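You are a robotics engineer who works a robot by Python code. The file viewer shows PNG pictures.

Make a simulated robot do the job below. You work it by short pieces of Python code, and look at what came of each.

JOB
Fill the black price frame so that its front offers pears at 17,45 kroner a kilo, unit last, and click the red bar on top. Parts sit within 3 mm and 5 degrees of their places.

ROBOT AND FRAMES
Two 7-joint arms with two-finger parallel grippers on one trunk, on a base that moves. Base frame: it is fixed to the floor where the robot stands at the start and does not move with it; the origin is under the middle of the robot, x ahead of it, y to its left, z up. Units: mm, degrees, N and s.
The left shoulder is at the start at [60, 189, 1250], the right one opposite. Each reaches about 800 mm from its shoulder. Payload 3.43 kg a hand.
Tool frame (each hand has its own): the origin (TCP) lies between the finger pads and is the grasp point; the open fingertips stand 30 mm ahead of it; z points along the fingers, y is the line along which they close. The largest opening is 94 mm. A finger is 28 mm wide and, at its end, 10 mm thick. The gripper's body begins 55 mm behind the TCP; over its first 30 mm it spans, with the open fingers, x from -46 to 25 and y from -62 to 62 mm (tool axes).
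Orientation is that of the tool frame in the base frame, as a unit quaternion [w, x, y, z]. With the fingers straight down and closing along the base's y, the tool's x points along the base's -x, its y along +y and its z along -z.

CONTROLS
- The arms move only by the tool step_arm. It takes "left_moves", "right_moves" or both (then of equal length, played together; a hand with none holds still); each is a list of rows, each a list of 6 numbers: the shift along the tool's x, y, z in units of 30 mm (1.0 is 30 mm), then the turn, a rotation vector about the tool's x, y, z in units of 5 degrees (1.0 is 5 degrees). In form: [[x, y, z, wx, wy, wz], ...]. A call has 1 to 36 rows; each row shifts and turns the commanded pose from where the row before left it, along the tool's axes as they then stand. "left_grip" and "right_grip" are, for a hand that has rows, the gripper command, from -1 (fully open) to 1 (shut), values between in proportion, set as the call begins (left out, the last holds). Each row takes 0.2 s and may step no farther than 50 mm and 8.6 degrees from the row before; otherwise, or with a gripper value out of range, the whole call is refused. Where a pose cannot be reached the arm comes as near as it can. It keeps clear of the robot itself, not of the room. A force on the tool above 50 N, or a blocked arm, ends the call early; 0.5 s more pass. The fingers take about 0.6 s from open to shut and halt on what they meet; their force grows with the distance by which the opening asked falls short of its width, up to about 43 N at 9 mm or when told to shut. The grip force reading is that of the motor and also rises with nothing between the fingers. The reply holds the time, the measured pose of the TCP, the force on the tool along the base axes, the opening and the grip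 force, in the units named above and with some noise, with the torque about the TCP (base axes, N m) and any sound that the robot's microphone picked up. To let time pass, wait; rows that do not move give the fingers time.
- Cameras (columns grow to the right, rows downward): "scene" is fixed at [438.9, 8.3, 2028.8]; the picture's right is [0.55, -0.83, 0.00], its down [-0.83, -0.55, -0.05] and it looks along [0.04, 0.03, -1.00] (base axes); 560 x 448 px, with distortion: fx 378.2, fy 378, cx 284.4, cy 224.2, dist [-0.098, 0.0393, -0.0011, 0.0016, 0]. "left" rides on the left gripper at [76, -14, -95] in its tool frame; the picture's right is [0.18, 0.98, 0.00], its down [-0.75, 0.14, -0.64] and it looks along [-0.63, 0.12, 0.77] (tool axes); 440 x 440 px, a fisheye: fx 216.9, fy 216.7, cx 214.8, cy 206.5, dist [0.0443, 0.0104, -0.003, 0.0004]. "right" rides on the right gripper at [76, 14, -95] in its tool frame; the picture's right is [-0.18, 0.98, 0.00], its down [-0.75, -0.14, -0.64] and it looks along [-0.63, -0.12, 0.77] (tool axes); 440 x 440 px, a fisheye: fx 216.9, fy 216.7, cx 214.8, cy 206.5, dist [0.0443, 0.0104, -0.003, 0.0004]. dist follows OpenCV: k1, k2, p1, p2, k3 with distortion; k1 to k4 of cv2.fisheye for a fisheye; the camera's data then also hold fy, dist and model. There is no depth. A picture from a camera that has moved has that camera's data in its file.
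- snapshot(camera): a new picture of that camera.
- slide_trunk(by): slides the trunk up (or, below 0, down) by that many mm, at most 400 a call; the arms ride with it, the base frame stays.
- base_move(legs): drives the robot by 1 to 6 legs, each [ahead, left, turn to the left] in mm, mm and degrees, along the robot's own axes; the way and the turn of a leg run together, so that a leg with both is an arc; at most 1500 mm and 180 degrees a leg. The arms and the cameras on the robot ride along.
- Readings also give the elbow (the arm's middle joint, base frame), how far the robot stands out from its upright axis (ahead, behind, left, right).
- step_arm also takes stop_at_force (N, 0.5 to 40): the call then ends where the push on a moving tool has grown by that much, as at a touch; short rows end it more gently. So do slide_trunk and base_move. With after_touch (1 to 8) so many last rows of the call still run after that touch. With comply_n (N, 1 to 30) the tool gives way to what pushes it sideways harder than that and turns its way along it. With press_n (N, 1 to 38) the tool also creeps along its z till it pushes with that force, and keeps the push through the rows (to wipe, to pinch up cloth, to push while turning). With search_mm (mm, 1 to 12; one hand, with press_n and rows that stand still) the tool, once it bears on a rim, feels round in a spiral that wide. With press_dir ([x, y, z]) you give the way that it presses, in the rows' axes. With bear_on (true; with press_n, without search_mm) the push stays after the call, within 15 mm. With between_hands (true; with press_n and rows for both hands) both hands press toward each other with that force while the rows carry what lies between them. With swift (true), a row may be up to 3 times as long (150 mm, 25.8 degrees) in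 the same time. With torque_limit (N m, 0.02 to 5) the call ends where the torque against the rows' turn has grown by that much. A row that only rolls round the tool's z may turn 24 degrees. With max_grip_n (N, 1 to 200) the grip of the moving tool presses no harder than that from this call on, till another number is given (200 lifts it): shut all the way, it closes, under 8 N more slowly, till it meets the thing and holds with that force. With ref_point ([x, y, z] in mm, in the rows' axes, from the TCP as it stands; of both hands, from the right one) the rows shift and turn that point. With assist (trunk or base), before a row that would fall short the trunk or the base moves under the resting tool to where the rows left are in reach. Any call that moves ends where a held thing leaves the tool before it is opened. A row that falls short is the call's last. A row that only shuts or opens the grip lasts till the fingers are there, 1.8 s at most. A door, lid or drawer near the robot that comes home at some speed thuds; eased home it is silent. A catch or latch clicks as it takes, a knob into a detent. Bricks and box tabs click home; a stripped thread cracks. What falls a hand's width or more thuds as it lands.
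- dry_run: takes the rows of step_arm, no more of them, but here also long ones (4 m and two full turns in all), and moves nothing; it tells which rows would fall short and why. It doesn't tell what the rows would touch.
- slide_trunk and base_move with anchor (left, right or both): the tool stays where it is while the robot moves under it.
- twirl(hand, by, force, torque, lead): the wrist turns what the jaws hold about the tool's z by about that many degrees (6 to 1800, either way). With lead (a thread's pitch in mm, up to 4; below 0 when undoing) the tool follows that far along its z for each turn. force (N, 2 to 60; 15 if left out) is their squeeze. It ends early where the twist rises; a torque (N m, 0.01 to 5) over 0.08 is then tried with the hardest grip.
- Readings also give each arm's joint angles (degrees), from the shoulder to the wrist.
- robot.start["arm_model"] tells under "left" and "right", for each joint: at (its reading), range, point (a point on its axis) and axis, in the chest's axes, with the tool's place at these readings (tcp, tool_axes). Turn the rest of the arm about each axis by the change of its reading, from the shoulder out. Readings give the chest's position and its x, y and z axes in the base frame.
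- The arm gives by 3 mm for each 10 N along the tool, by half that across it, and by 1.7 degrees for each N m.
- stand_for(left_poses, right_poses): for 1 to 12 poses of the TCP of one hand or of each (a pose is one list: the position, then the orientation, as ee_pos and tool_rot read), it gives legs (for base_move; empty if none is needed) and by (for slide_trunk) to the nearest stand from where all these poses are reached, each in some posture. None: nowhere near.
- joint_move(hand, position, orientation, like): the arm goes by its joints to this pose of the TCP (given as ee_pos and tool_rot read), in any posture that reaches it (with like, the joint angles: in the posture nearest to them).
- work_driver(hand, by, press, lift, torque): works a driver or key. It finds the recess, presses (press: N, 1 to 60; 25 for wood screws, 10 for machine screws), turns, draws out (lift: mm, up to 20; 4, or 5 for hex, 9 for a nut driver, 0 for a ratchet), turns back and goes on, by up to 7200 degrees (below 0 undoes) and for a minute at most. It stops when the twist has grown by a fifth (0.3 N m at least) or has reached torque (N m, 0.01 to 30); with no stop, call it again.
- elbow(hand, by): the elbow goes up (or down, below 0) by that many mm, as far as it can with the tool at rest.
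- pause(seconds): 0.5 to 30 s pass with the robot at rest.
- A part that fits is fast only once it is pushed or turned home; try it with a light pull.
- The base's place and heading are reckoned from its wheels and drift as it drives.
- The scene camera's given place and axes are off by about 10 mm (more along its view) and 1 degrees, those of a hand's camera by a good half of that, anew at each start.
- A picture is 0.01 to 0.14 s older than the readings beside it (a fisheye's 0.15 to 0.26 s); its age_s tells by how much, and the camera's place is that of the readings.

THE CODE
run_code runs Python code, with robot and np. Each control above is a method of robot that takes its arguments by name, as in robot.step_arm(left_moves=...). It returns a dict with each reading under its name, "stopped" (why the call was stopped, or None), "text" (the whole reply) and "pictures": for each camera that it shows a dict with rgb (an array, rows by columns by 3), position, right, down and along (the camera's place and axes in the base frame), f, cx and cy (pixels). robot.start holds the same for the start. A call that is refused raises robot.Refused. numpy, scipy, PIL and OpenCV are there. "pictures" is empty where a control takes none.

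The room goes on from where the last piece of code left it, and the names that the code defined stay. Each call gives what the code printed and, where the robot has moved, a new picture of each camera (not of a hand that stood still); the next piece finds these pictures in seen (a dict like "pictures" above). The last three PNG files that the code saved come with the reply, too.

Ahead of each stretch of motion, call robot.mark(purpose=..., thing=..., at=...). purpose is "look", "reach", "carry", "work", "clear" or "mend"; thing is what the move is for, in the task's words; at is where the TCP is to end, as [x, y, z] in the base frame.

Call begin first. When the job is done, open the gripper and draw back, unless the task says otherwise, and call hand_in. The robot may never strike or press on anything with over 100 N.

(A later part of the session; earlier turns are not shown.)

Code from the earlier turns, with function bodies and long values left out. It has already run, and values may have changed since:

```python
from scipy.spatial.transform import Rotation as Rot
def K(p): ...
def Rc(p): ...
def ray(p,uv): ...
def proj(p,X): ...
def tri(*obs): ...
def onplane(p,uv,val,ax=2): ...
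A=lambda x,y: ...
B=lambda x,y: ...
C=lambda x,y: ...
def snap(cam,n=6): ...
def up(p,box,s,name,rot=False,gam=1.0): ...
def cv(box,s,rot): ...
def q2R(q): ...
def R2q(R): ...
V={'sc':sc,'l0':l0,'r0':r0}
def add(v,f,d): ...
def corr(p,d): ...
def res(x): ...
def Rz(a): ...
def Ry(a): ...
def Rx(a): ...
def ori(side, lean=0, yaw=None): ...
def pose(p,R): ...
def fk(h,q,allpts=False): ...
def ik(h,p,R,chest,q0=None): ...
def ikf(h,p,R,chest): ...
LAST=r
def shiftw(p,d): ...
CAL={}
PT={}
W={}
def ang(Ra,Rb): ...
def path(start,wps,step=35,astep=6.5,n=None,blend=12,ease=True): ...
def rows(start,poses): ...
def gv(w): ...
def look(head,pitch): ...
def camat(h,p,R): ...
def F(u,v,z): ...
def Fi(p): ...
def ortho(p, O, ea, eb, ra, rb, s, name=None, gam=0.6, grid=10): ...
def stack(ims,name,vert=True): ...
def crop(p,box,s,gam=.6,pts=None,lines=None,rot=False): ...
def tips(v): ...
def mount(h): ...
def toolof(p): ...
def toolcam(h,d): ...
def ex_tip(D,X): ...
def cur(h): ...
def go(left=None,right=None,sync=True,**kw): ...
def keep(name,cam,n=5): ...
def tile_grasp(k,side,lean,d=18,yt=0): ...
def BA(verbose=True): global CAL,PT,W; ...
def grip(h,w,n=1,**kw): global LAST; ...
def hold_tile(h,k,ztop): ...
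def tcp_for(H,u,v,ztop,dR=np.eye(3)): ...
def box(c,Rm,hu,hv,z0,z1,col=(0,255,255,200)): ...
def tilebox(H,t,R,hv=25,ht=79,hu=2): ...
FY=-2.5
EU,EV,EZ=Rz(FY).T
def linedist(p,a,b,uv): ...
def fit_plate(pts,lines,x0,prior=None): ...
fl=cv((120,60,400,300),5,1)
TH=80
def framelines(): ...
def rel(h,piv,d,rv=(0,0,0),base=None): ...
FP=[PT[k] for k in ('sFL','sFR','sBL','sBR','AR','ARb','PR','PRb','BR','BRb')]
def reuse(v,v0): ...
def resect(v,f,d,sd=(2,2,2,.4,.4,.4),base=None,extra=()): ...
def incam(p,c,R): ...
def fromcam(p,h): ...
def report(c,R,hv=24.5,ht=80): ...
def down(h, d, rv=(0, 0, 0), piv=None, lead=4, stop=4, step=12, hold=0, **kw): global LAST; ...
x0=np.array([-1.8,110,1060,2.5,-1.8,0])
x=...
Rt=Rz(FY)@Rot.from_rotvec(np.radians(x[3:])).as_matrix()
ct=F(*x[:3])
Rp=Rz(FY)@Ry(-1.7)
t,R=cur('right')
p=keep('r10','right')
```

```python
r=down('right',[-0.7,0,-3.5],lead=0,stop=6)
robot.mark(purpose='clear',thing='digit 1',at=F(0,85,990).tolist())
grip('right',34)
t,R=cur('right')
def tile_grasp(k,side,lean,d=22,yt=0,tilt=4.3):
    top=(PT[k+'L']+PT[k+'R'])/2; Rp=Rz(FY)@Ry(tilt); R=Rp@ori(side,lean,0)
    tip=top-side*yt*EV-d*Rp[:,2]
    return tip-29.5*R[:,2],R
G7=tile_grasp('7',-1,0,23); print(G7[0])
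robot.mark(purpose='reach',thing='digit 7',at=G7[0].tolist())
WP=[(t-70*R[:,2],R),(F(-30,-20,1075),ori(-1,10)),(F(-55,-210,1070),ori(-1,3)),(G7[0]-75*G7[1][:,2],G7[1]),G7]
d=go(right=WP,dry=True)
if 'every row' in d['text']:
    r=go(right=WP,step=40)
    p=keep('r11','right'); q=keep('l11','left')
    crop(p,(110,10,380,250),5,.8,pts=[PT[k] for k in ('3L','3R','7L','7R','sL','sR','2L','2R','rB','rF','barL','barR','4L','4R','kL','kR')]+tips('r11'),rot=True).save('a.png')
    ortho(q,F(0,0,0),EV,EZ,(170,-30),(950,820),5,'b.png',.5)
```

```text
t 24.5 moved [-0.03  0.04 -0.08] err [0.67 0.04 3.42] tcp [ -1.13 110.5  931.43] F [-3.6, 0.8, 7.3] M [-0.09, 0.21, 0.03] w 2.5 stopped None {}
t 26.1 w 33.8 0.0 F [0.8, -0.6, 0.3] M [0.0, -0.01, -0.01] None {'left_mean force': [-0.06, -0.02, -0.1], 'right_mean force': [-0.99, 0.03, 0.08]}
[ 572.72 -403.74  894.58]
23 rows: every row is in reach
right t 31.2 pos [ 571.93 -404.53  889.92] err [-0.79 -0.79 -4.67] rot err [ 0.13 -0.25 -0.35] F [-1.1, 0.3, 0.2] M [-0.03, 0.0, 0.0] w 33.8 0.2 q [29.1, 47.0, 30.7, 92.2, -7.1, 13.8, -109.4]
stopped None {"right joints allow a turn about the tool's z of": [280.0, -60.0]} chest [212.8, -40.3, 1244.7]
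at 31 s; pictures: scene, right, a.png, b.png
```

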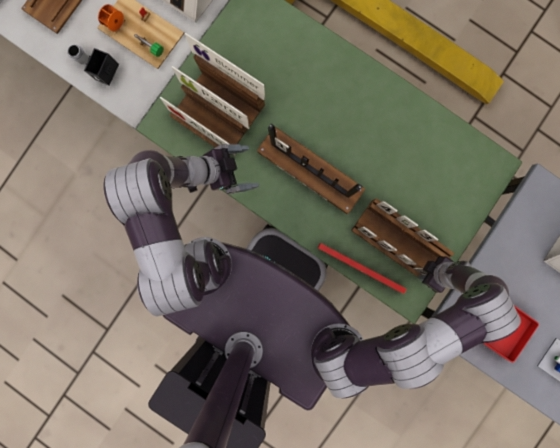

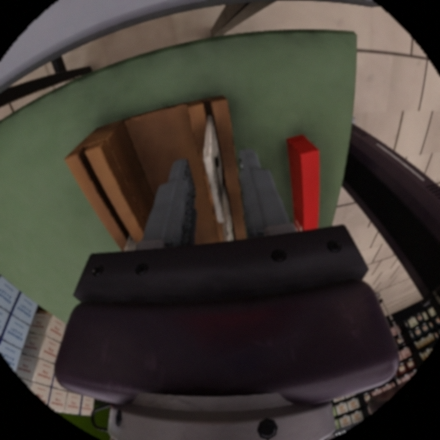

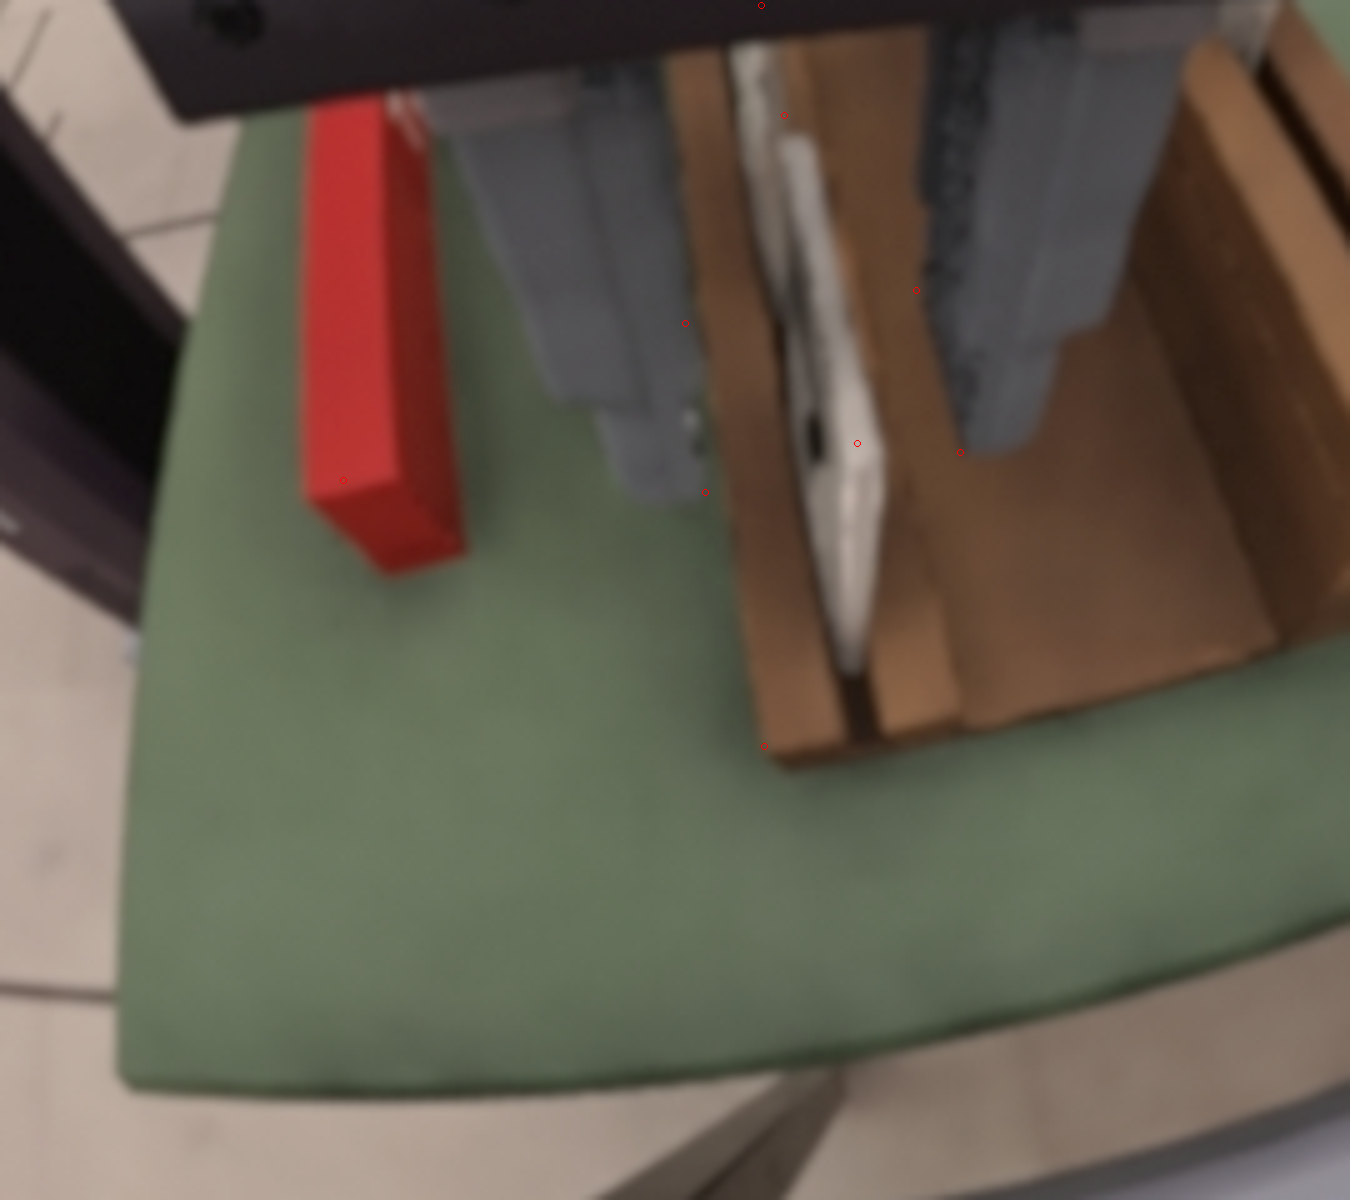

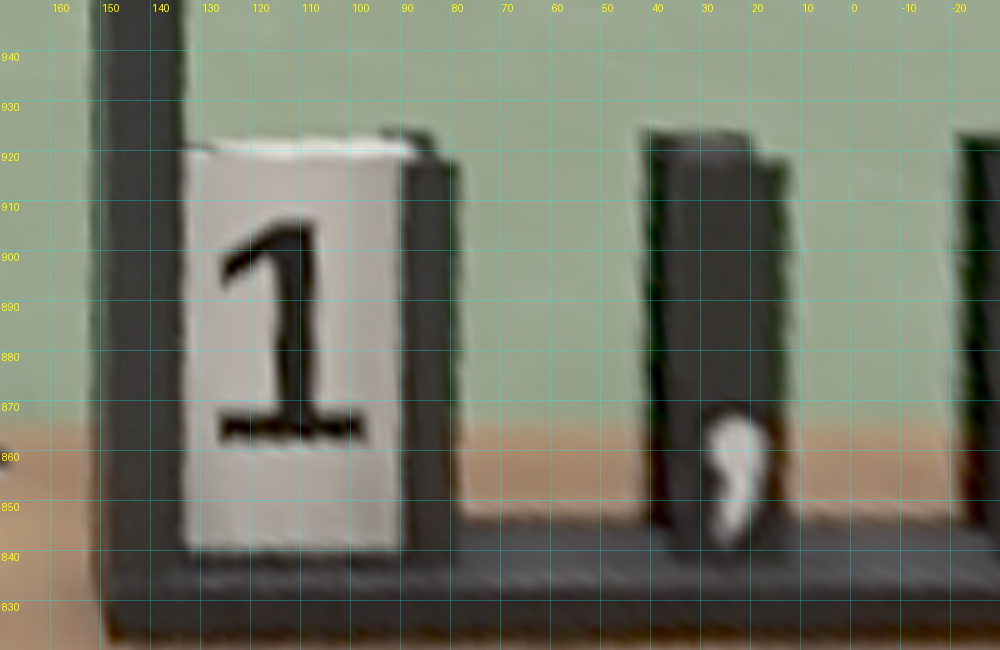

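```python
f5=cv((110,10,380,250),5,1)
p=resect('r11',f5,{'7R':(860,452),'7L':(795,137),'barR':(350,485),'rF':(768,753)})
def toolw(v):
    c=toolcam(V[v]['cam'],CAL[V[v]['cam']]); R=Rc(W[v])@Rc(c).T; return W[v]['position']-R@c['position'],R
t,R=toolw('r11'); c7=(PT['7L']+PT['7R'])/2; print('tile top in tool',R.T@(c7-t))
r=down('right',[1.2,0,0.3],lead=0,stop=0,right_grip=1.0,hold=3)
p=keep('r12','right')
stack([crop(W[v],(185,70,245,220),8,.7,rot=True) for v in ('r11','r12')],'a.png',False)
```

```text
r11 resect [ 0.59  0.14 -2.76 -0.74  0.12 -0.61] world shift [-0.7  -1.55  2.25] res [-0.3 -0.3  0.4  1.  -0.4 -0.2  0.5  0.1]
tile top in tool [-1.03 -1.2   5.01]
t 32.1 moved [1.28 1.36 0.96] err [0.08 1.36 0.66] tcp [ -62.75 -477.72  890.88] F [-1.2, 0.6, 0.3] M [0.01, 0.05, 0.03] w 7.5 stopped None {'left_mean force': [0.11, 0.24, -0.1], 'right_mean force': [-0.84, 0.3, 0.27]}
at 32 s; pictures: scene, right, a.png
```

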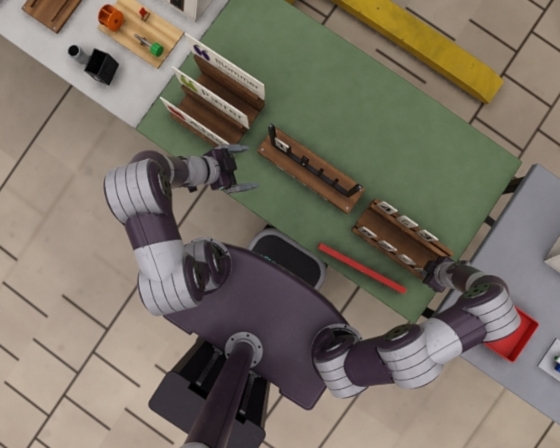

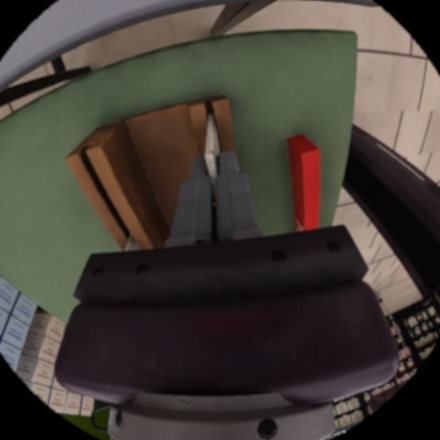

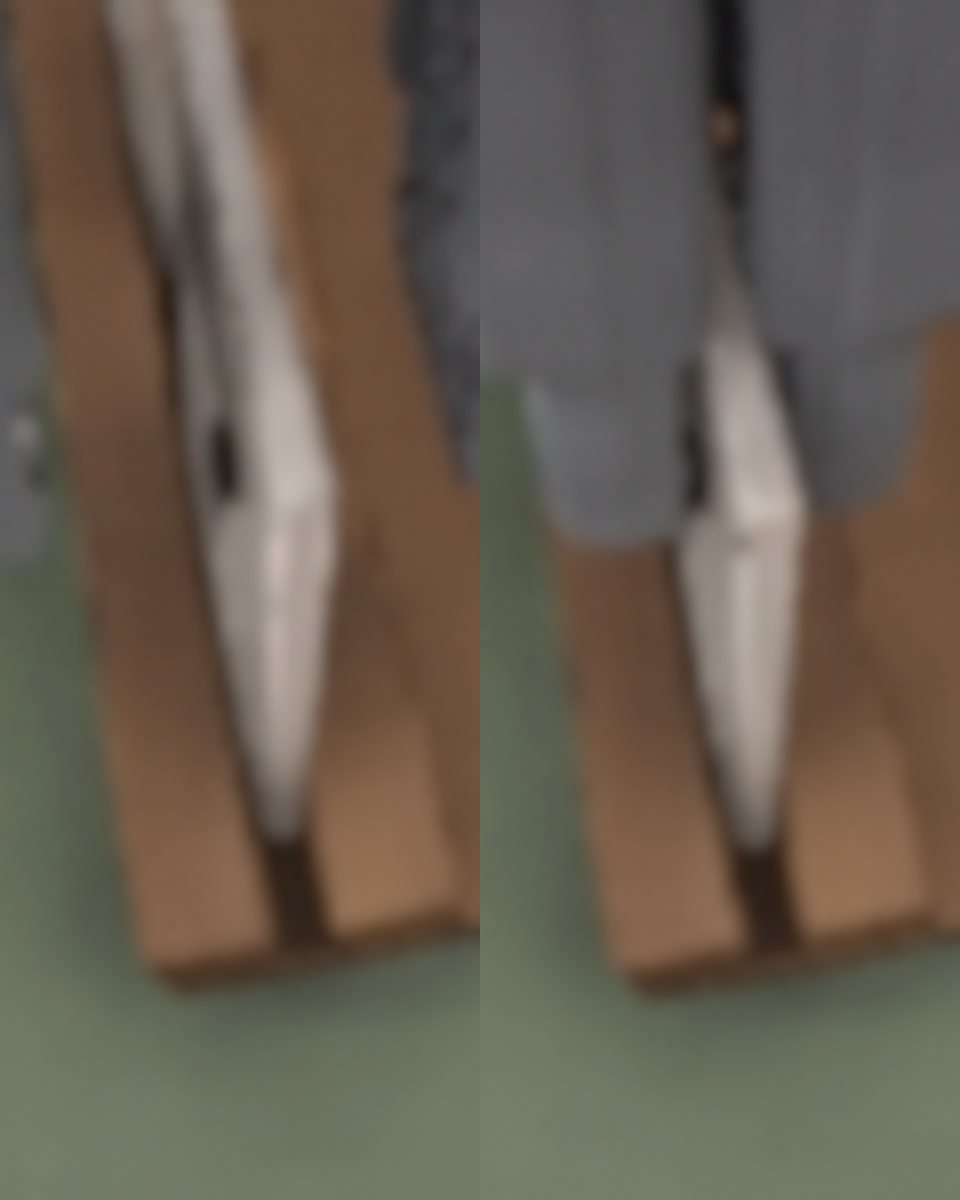

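```python
print(LAST['right_finger_force'],LAST['right_width'])
t,R=cur('right')
H=(np.array([-0.5,0,5.0]),ori(-1,0,0).T)
T7=tcp_for(H,-1.5,60.5,1012)
WP=[(t-75*R[:,2],R),(F(-50,-260,1105),ori(-1)),(F(-25,-140,1130),ori(-1)),(F(-5,45,1120),ori(-1)),(T7[0]+[0,0,45],T7[1]),T7]
d=go(right=WP,dry=True)
for p_,R_ in path(cur('right'),WP,40): print(Fi(p_).round(0))
```

```text
42.8 7.5
23 rows: right hand would fall short: row 19 (row 19: joint 6 at its end (1 is at the shoulder); short by 24.0 mm and 0.0 degrees; another posture of the arm reaches the last pose; with assist the robot looks for a place from which the rows are in reach)
[ -61. -478.  911.]
[ -58. -477.  950.]
[ -57. -458.  978.]
[ -55. -425. 1000.]
[ -54. -391. 1021.]
[ -53. -358. 1042.]
[ -52. -325. 1063.]
[ -51. -292. 1085.]
[ -49. -258. 1104.]
[ -42. -220. 1113.]
[ -34. -182. 1121.]
[ -26. -144. 1128.]
[ -21. -106. 1128.]
[ -17.  -66. 1126.]
[ -13.  -27. 1124.]
[  -9.   12. 1122.]
[  -5.   45. 1112.]
[  -2.   56. 1076.]
[  -2.   60. 1037.]
[  -1.   60. 1017.]
at 32 s; pictures: scene
```

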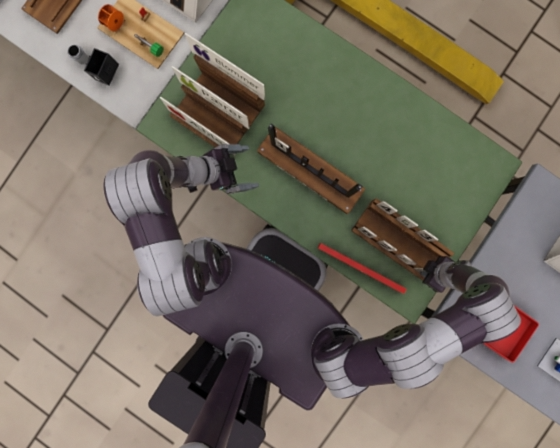

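```python
T7=tcp_for(H,-2,60.5,1010)
WP=[(t-95*R[:,2],R),(F(-50,-140,1025),ori(-1)),(F(-30,-20,1035),ori(-1)),(T7[0]+[0,0,18],T7[1]),T7]
d=go(right=WP,dry=True,step=40)
robot.mark(purpose='carry',thing='digit 7',at=tcp_for(H,0,59,920)[0].tolist())
def check(v,lv,vr=(150,-10)):
    p=keep(v,'right'); q=keep(lv,'left'); W[lv]=reuse(lv,'l5'); print('left moved',V[lv]['tcp']-V['l5']['tcp'])
    t,R=V[v]['tcp'],V[v]['R']
    stack([crop(p,(150,20,290,220),6,.5,rot=True),crop(p,(150,20,290,220),6,.5,lines=framelines()+tilebox(H,t,R,24,80),pts=FP,rot=True)],'a.png',False)
    ortho(W[lv],F(0,0,0),EV,EZ,vr,(1030,825),6,'b.png',.5)
    report(t+R@H[0],R@H[1],24)
if 'every row' in d['text']:
    r=go(right=WP,step=40,hold=1)
    check('r13','l13')
```

```text
18 rows: every row is in reach
right t 36.8 pos [ 657.17  131.26 1012.07] err [-0.25 -0.07 -2.93] rot err [-0.46  0.08  0.08] F [-0.2, -0.8, -0.9] M [0.0, 0.0, -0.01] w 7.5 43.3 q [-43.3, 57.9, 9.7, 61.0, -0.4, 51.5, -44.2]
stopped None {"right joints allow a turn about the tool's z of": [210.0, -120.0]} chest [213.5, -37.5, 1246.2]
left moved [-0.24  0.57  0.82]
top [  -2.25   60.38 1007.06] bottom L/R [ -2.36  83.73 926.87] [ -2.29  35.73 927.26] rot [-0.47  0.06  0.08]
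at 37 s; pictures: scene, right, a.png, b.png
```

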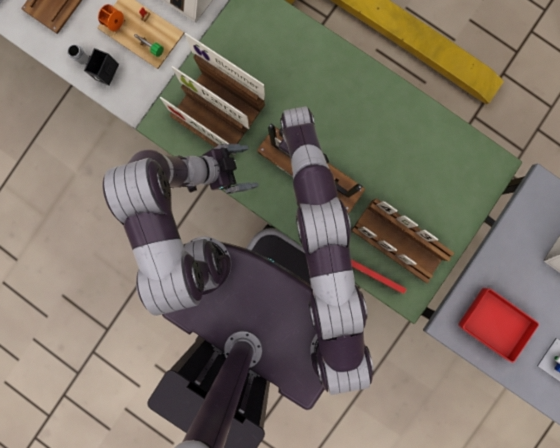

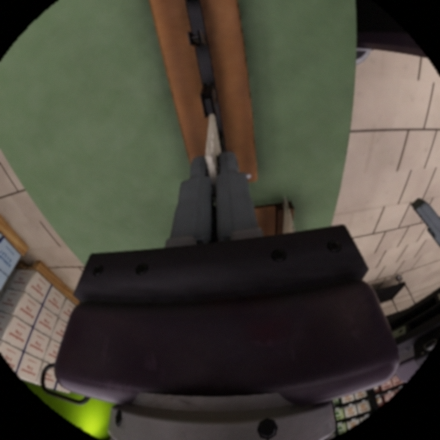

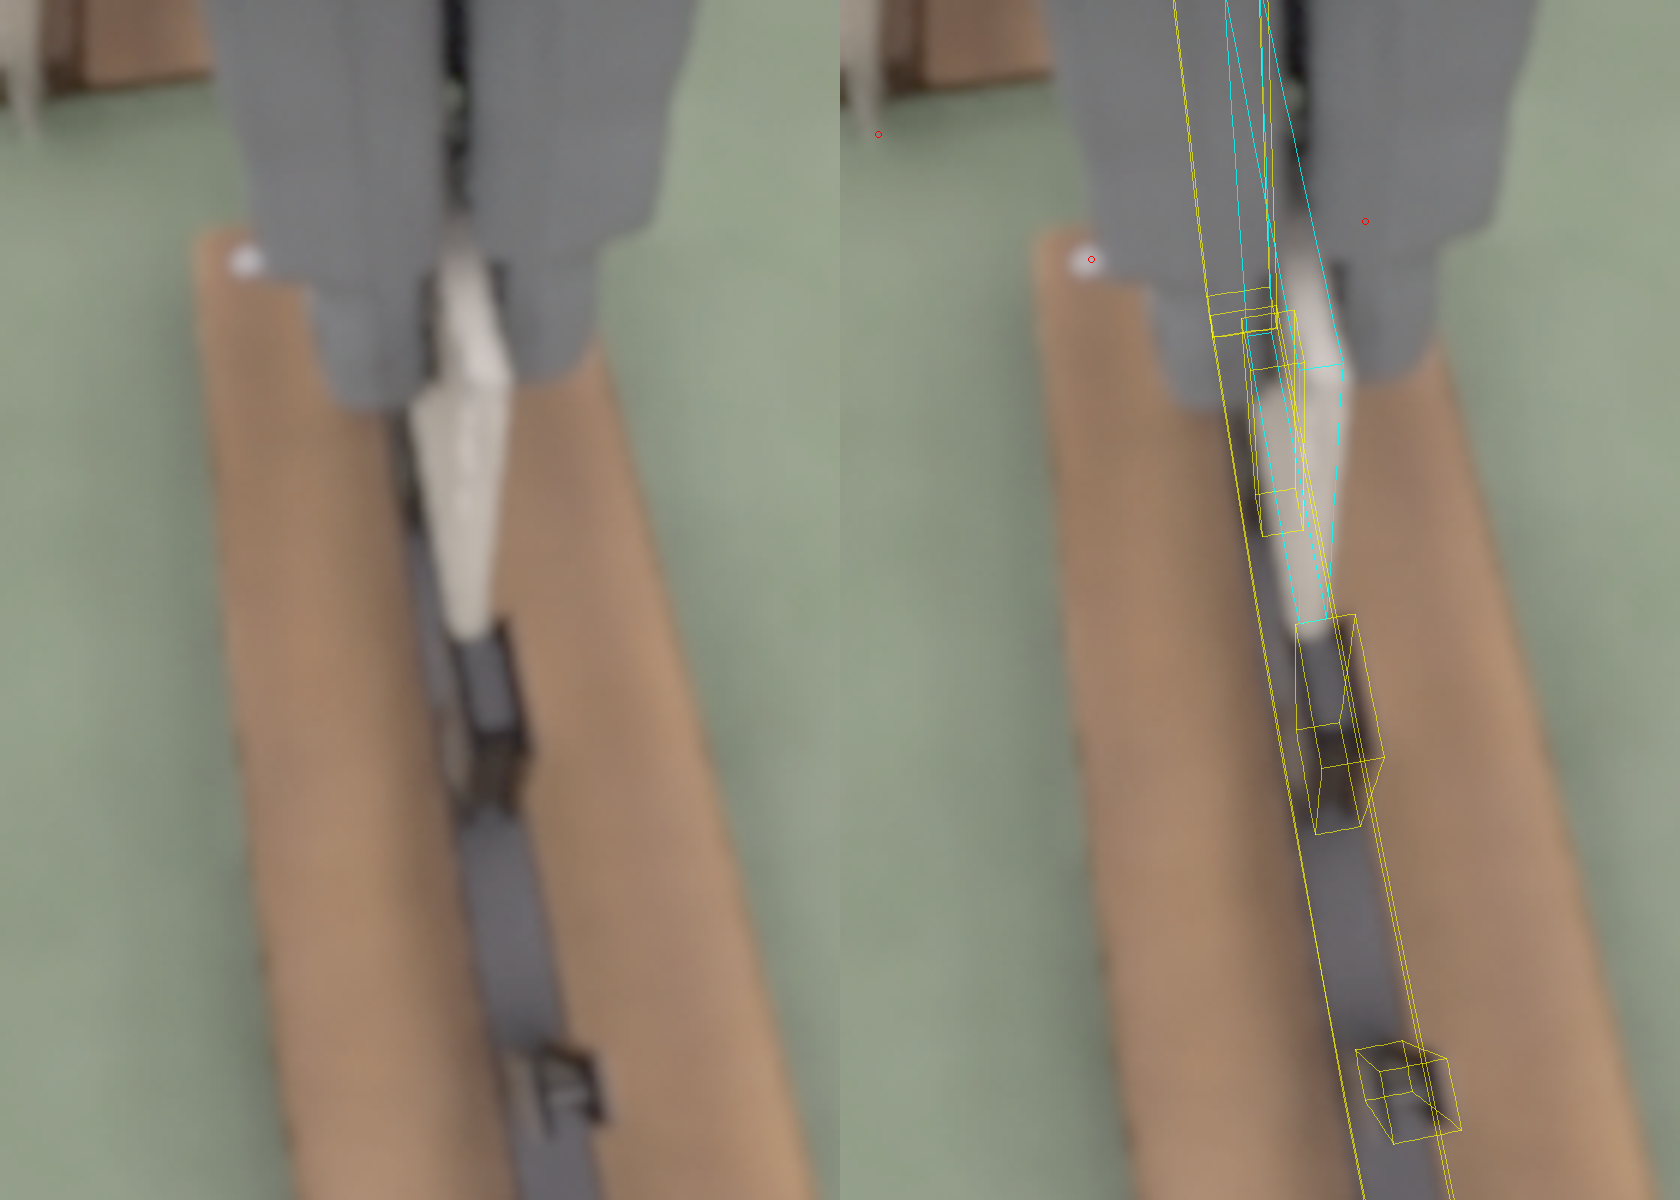

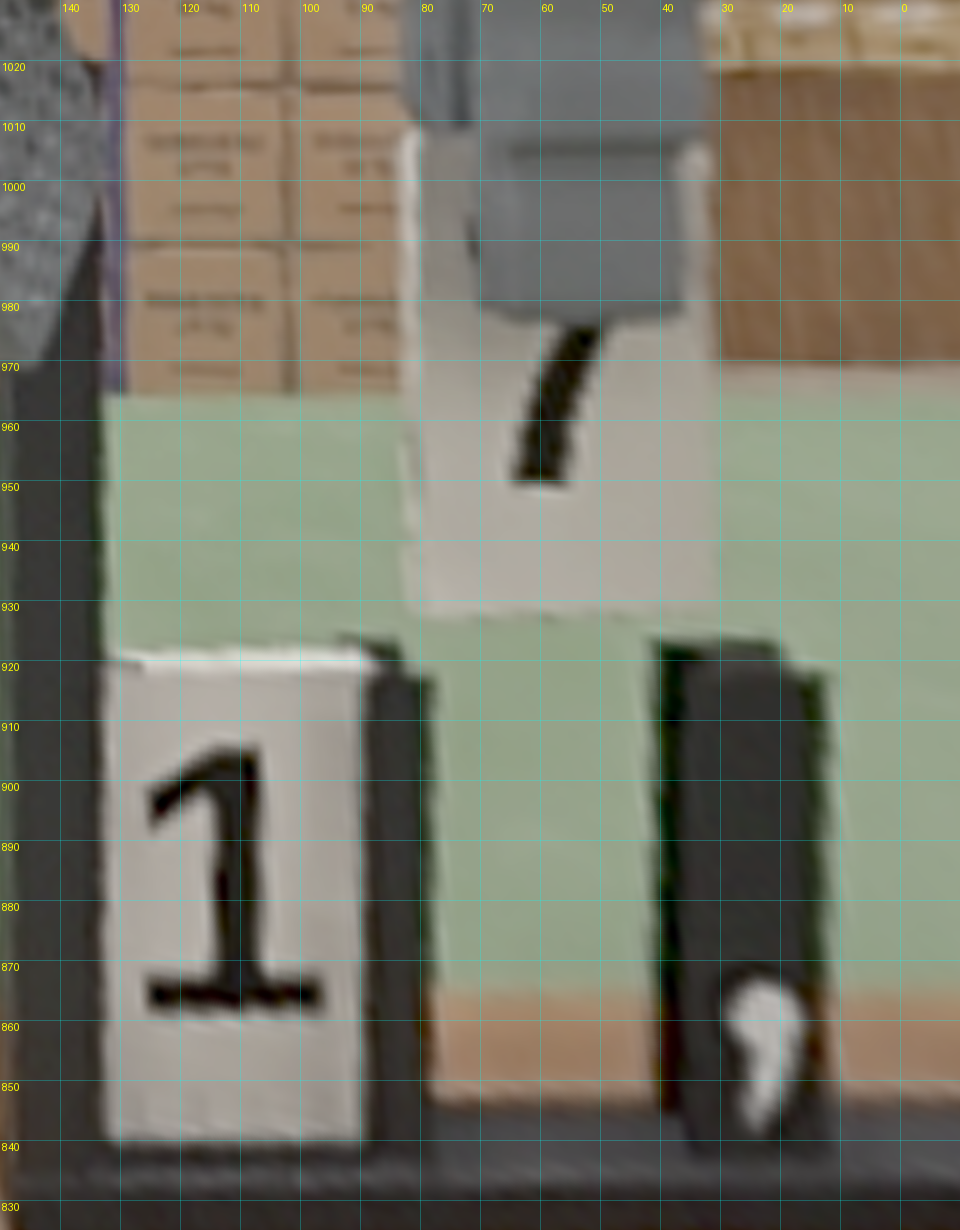

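```python
r=down('right',[1.0,2.4,-87],rv=(0.5,0,0),piv=F(-1,58,927),lead=3,stop=7)
check('r14','l14')
```

```text
t 40.7 moved [  1.24   1.88 -87.25] err [ 0.24  0.22 -0.27] tcp [ -1.    61.79 924.82] F [0.1, 3.0, 0.6] M [0.0, -0.04, -0.01] w 7.5 stopped None {}
left moved [-0.14  0.97  0.71]
top [ -1.    62.31 919.82] bottom L/R [ -0.96  86.52 839.88] [ -0.87  38.52 839.75] rot [ 0.15 -0.06  0.1 ]
at 41 s; pictures: scene, right, a.png, b.png
```

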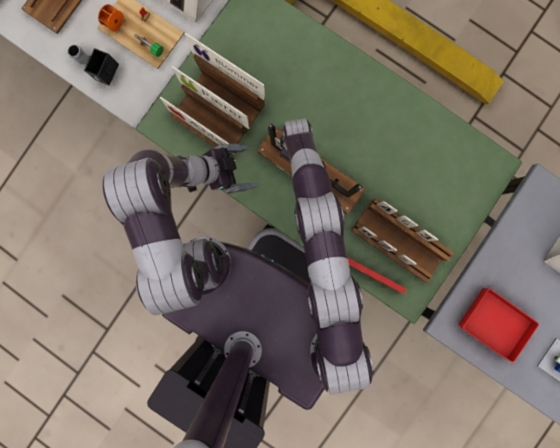

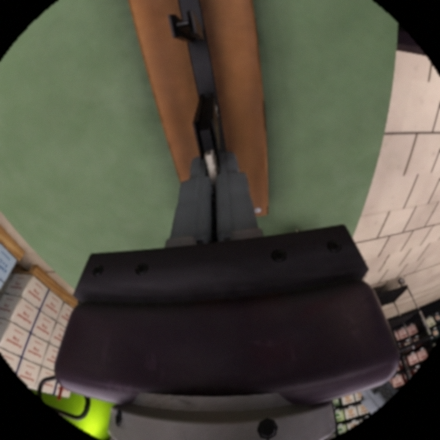

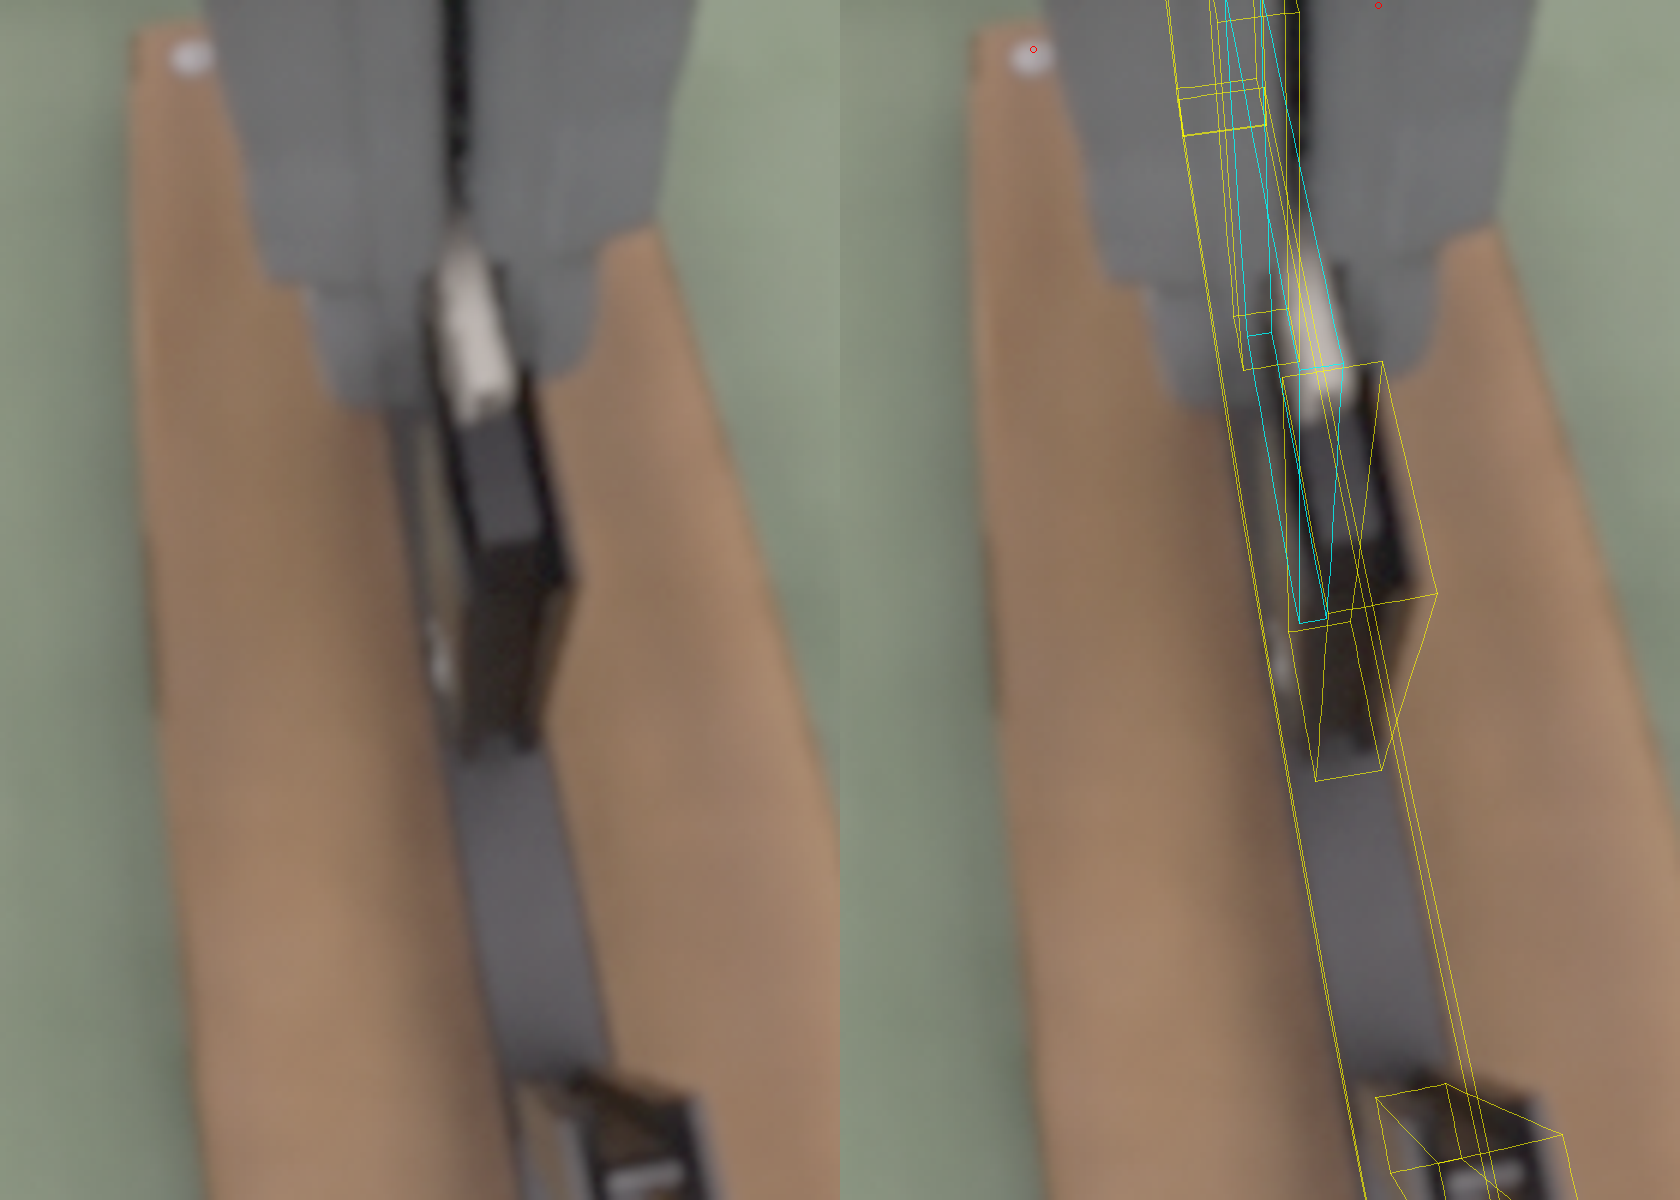

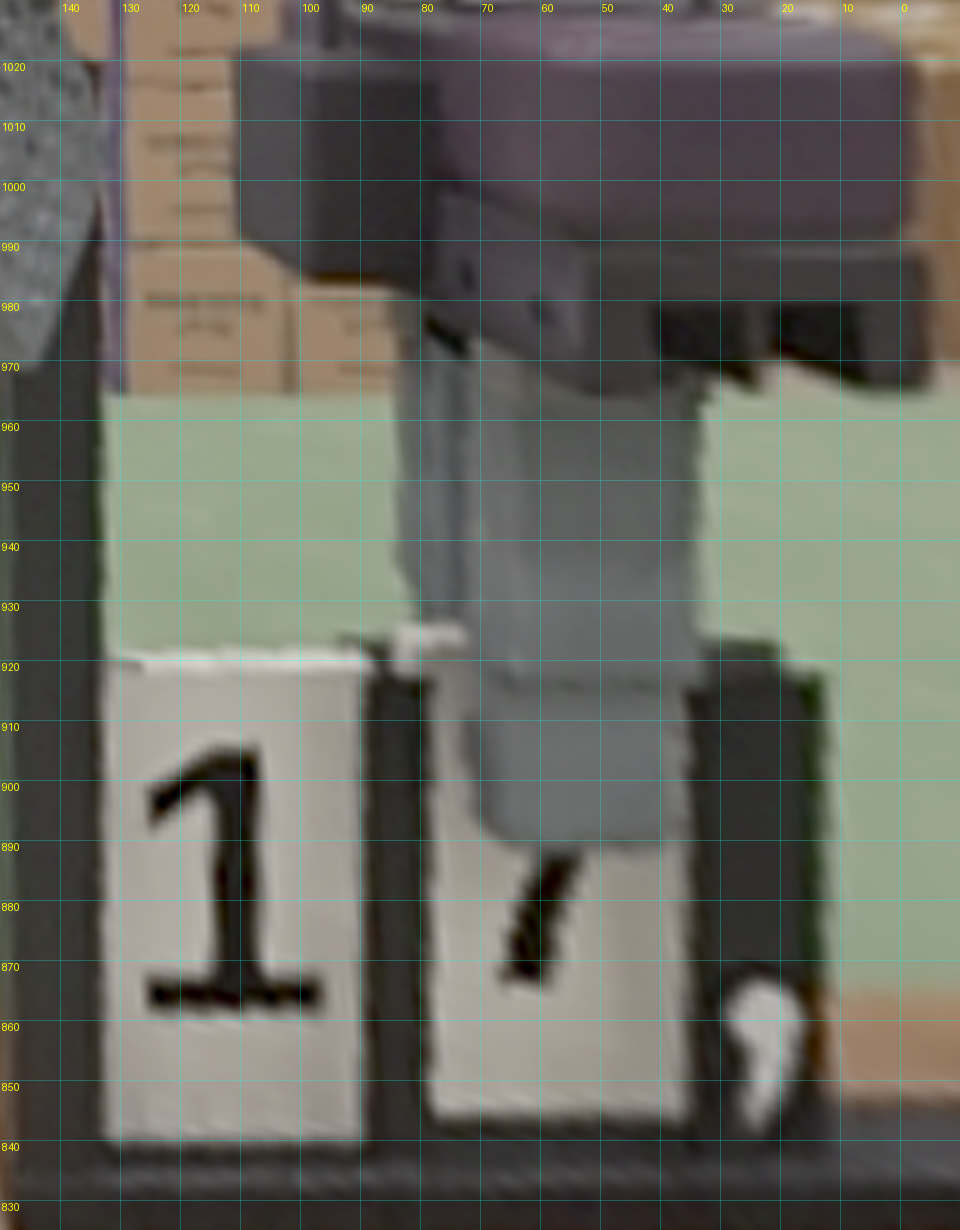

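```python
robot.mark(purpose='clear',thing='digit 7',at=F(0,60,990).tolist())
grip('right',34)
t,R=cur('right')
print(Fi(G7[0]),Fi(V['r12']['tcp']))
G4=tile_grasp('4',-1,0,23); print(Fi(G4[0]))
robot.mark(purpose='reach',thing='digit 4',at=G4[0].tolist())
WP=[(t+[0,0,60],R),(F(5,-30,1075),ori(-1)),(F(15,-200,1085),ori(-1)),(G4[0]-85*G4[1][:,2],G4[1]),G4]
d=go(right=WP,dry=True,step=40)
if 'every row' in d['text']:
    r=go(right=WP,step=40,hold=1)
    p=keep('r15','right'); q=keep('l15','left')
    RK=[PT[k] for k in ('3L','3R','5L','5R','sL','sR','2L','2R','barL','barR','4L','4R','kL','kR','sFR','sBR')]
    crop(p,(110,10,380,250),5,.8,pts=RK+tips('r15'),rot=True).save('a.png')
    ortho(q,F(0,0,0),EV,EZ,(170,-30),(950,820),5,'b.png',.5)
```

```text
t 41.3 w 34.3 0.1 F [0.4, -0.1, 0.2] M [-0.01, 0.03, 0.03] None {'left_mean force': [0.0, -0.44, -0.29], 'right_mean force': [0.1, 1.08, 0.33]}
[ -63.27 -478.25  894.58] [ -62.75 -477.72  890.88]
[  26.06 -257.57  936.42]
15 rows: every row is in reach
right t 44.9 pos [ 672.06 -184.88  941.39] err [0.46 2.28 4.97] rot err [ 0.04 -0.23  0.2 ] F [0.7, 1.2, -0.4] M [0.02, 0.0, 0.02] w 34.3 0.0 q [-5.9, 46.1, 23.5, 86.4, 1.5, 27.9, -83.4]
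stopped None {"right joints allow a turn about the tool's z of": [250.0, -90.0]} chest [214.0, -40.6, 1246.1]
at 45 s; pictures: scene, right, a.png, b.png
```

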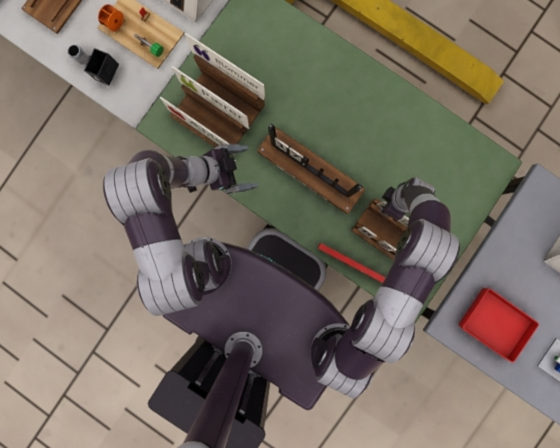

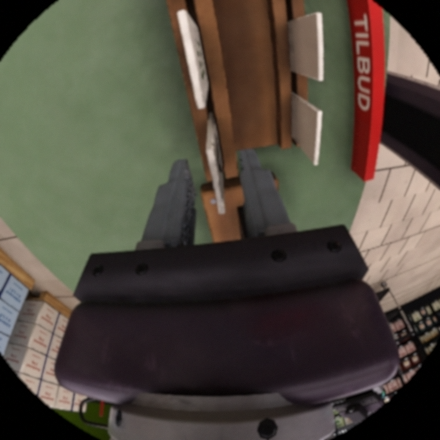

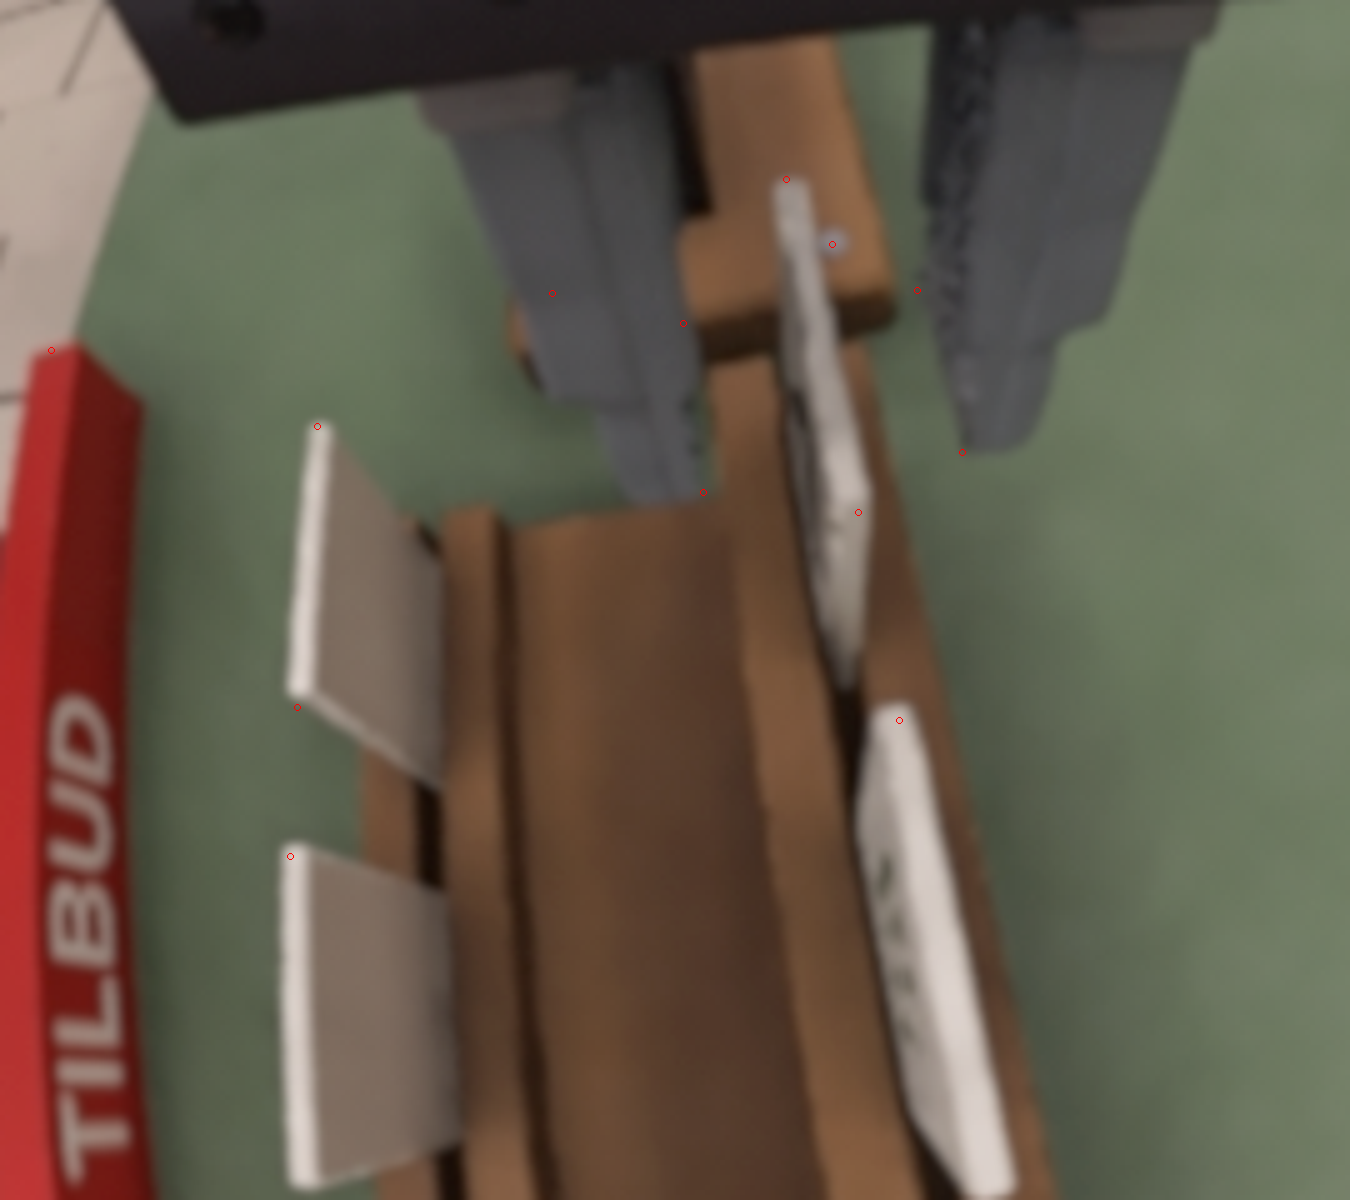

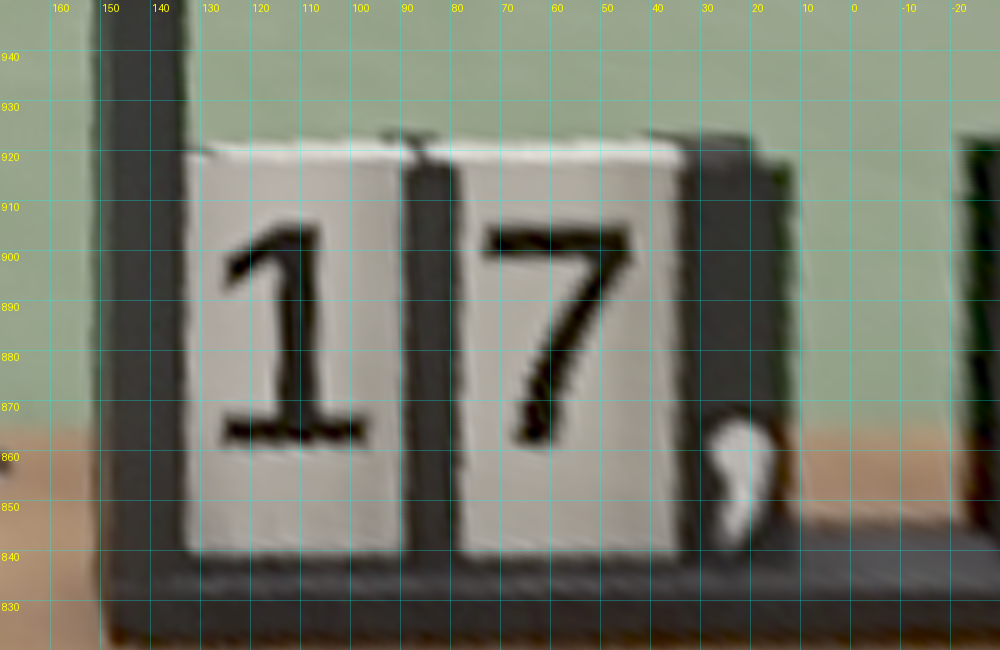

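```python
p=resect('r15',f5,{'4L':(791,180),'4R':(852,497),'kL':(893,706),'5L':(320,423),'5R':(299,695),'2L':(295,846),'2R':(305,1188),'barL':(56,350),'sBR':(833,243)})
t,R=toolw('r15'); c=(PT['4L']+PT['4R'])/2; a=R.T@(c-t); print('tile top in tool',a)
dd=(R@(a-np.array([0,0,5.5])))@Rz(FY); print(dd)
r=down('right',dd,lead=0,stop=0,right_grip=1.0,hold=3)
p=keep('r16','right'); t,R=cur('right')
H=(np.array([0.5,0,5.0]),ori(-1,0,0).T)
stack([crop(corr(V[v],CAL['right']),(185,70,245,220),8,.7,rot=True,lines=tilebox(H,V[v]['tcp'],V[v]['R'],24,80)) for v in ('r13','r16')],'a.png',False)
```

```text
r15 resect [-0.5  -0.66 -2.99 -0.12  0.02 -0.05] world shift [ 0.24 -2.48  1.85] res [ 1.5  0.4 -0.2 -1.   0.1  0.2 -0.4  0.3 -0.6 -0.5 -0.   0.4  0.2 -0.7 -0.1  0.3  0.5 -0.1]
tile top in tool [ 0.07  0.15 13.51]
[-0.72 -0.05 -7.98]
t 45.8 moved [-2.5  -0.63 -9.29] err [-1.79 -0.58 -1.3 ] tcp [  23.92 -255.9   932.1 ] F [0.3, 0.2, 0.1] M [0.01, 0.02, 0.02] w 7.8 stopped None {'left_mean force': [-0.34, -0.1, -0.15], 'right_mean force': [-0.17, 0.05, -0.2]}
at 46 s; pictures: scene, right, a.png
```

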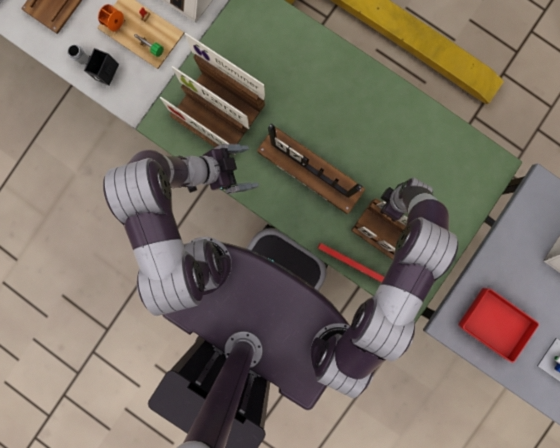

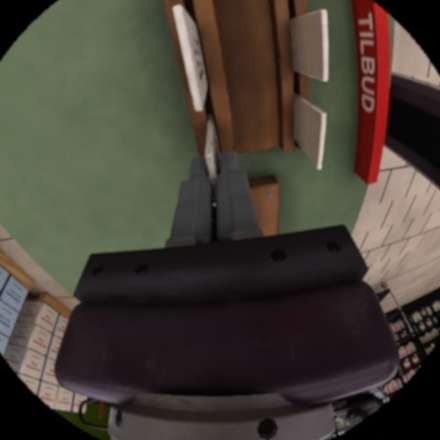

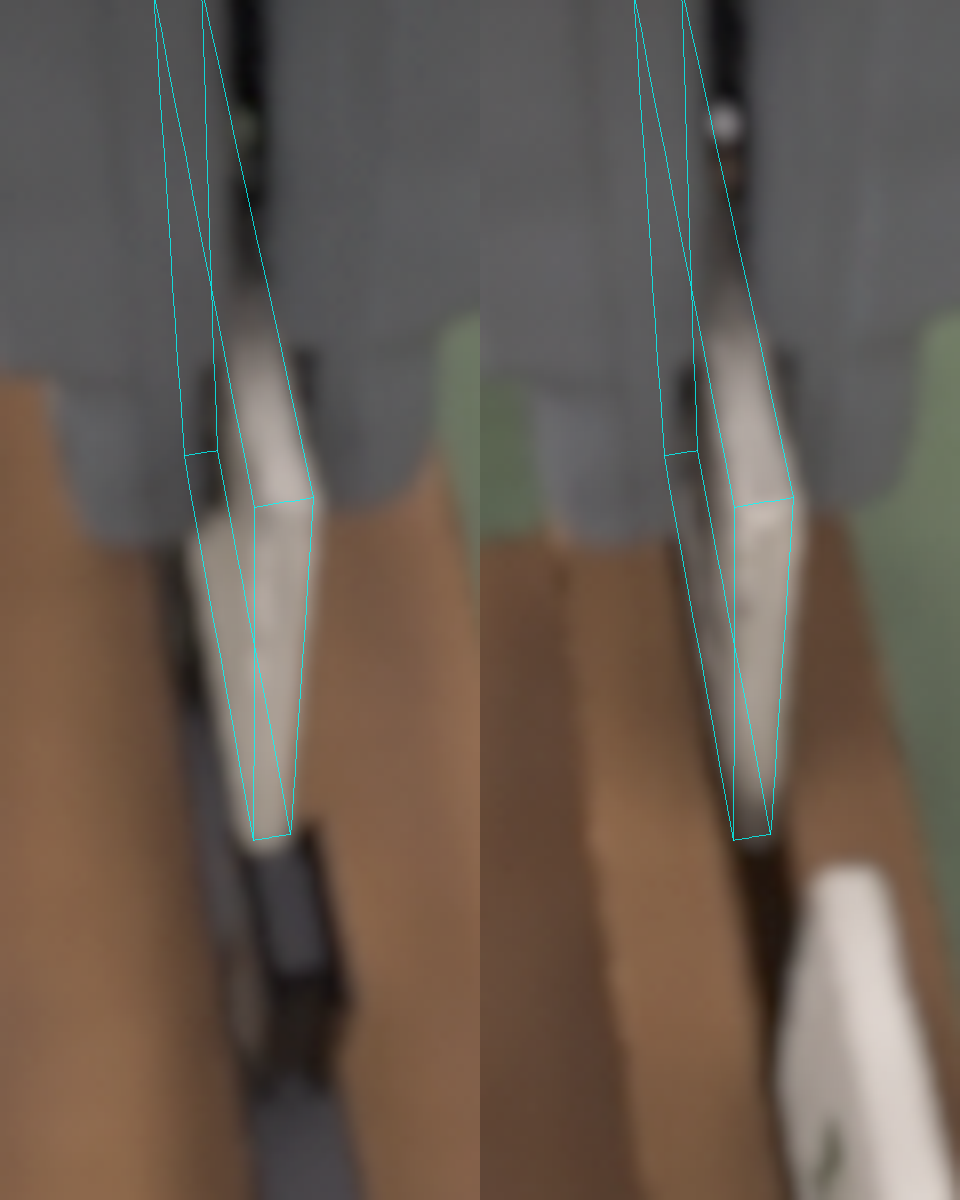

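```python
T4=(F(-1.3,-3.3,1017),ori(-1))
WP=[(t-90*R[:,2],R),(F(45,-185,1032),ori(-1)),(F(43,-100,1036),ori(-1)),(T4[0]+[0,0,18],T4[1]),T4]
d=go(right=WP,dry=True,step=40)
robot.mark(purpose='carry',thing='digit 4',at=F(-1,-4,925).tolist())
if 'every row' in d['text']:
    r=go(right=WP,step=40,hold=2)
    check('r17','l17',(90,-70))
```

```text
11 rows: every row is in reach
right t 48.6 pos [ 655.75   66.21 1014.76] err [ 0.39 -1.85 -2.24] rot err [0.1  0.24 0.13] F [-0.2, -0.2, -0.4] M [0.01, -0.01, 0.01] w 7.8 42.7 q [-37.3, 47.8, 15.1, 74.2, 0.4, 43.0, -50.7]
stopped None {'left_mean force': [-0.28, 0.2, -0.06], 'right_mean force': [-0.06, 0.01, -0.57], "right joints allow a turn about the tool's z of": [220.0, -120.0]} chest [213.4, -38.4, 1245.3]
left moved [-0.34  0.57  0.82]
top [  -0.85   -5.62 1009.76] bottom L/R [ -1.24  18.51 929.8 ] [ -1.13 -29.49 929.73] rot [0.09 0.24 0.13]
at 49 s; pictures: scene, right, a.png, b.png
```

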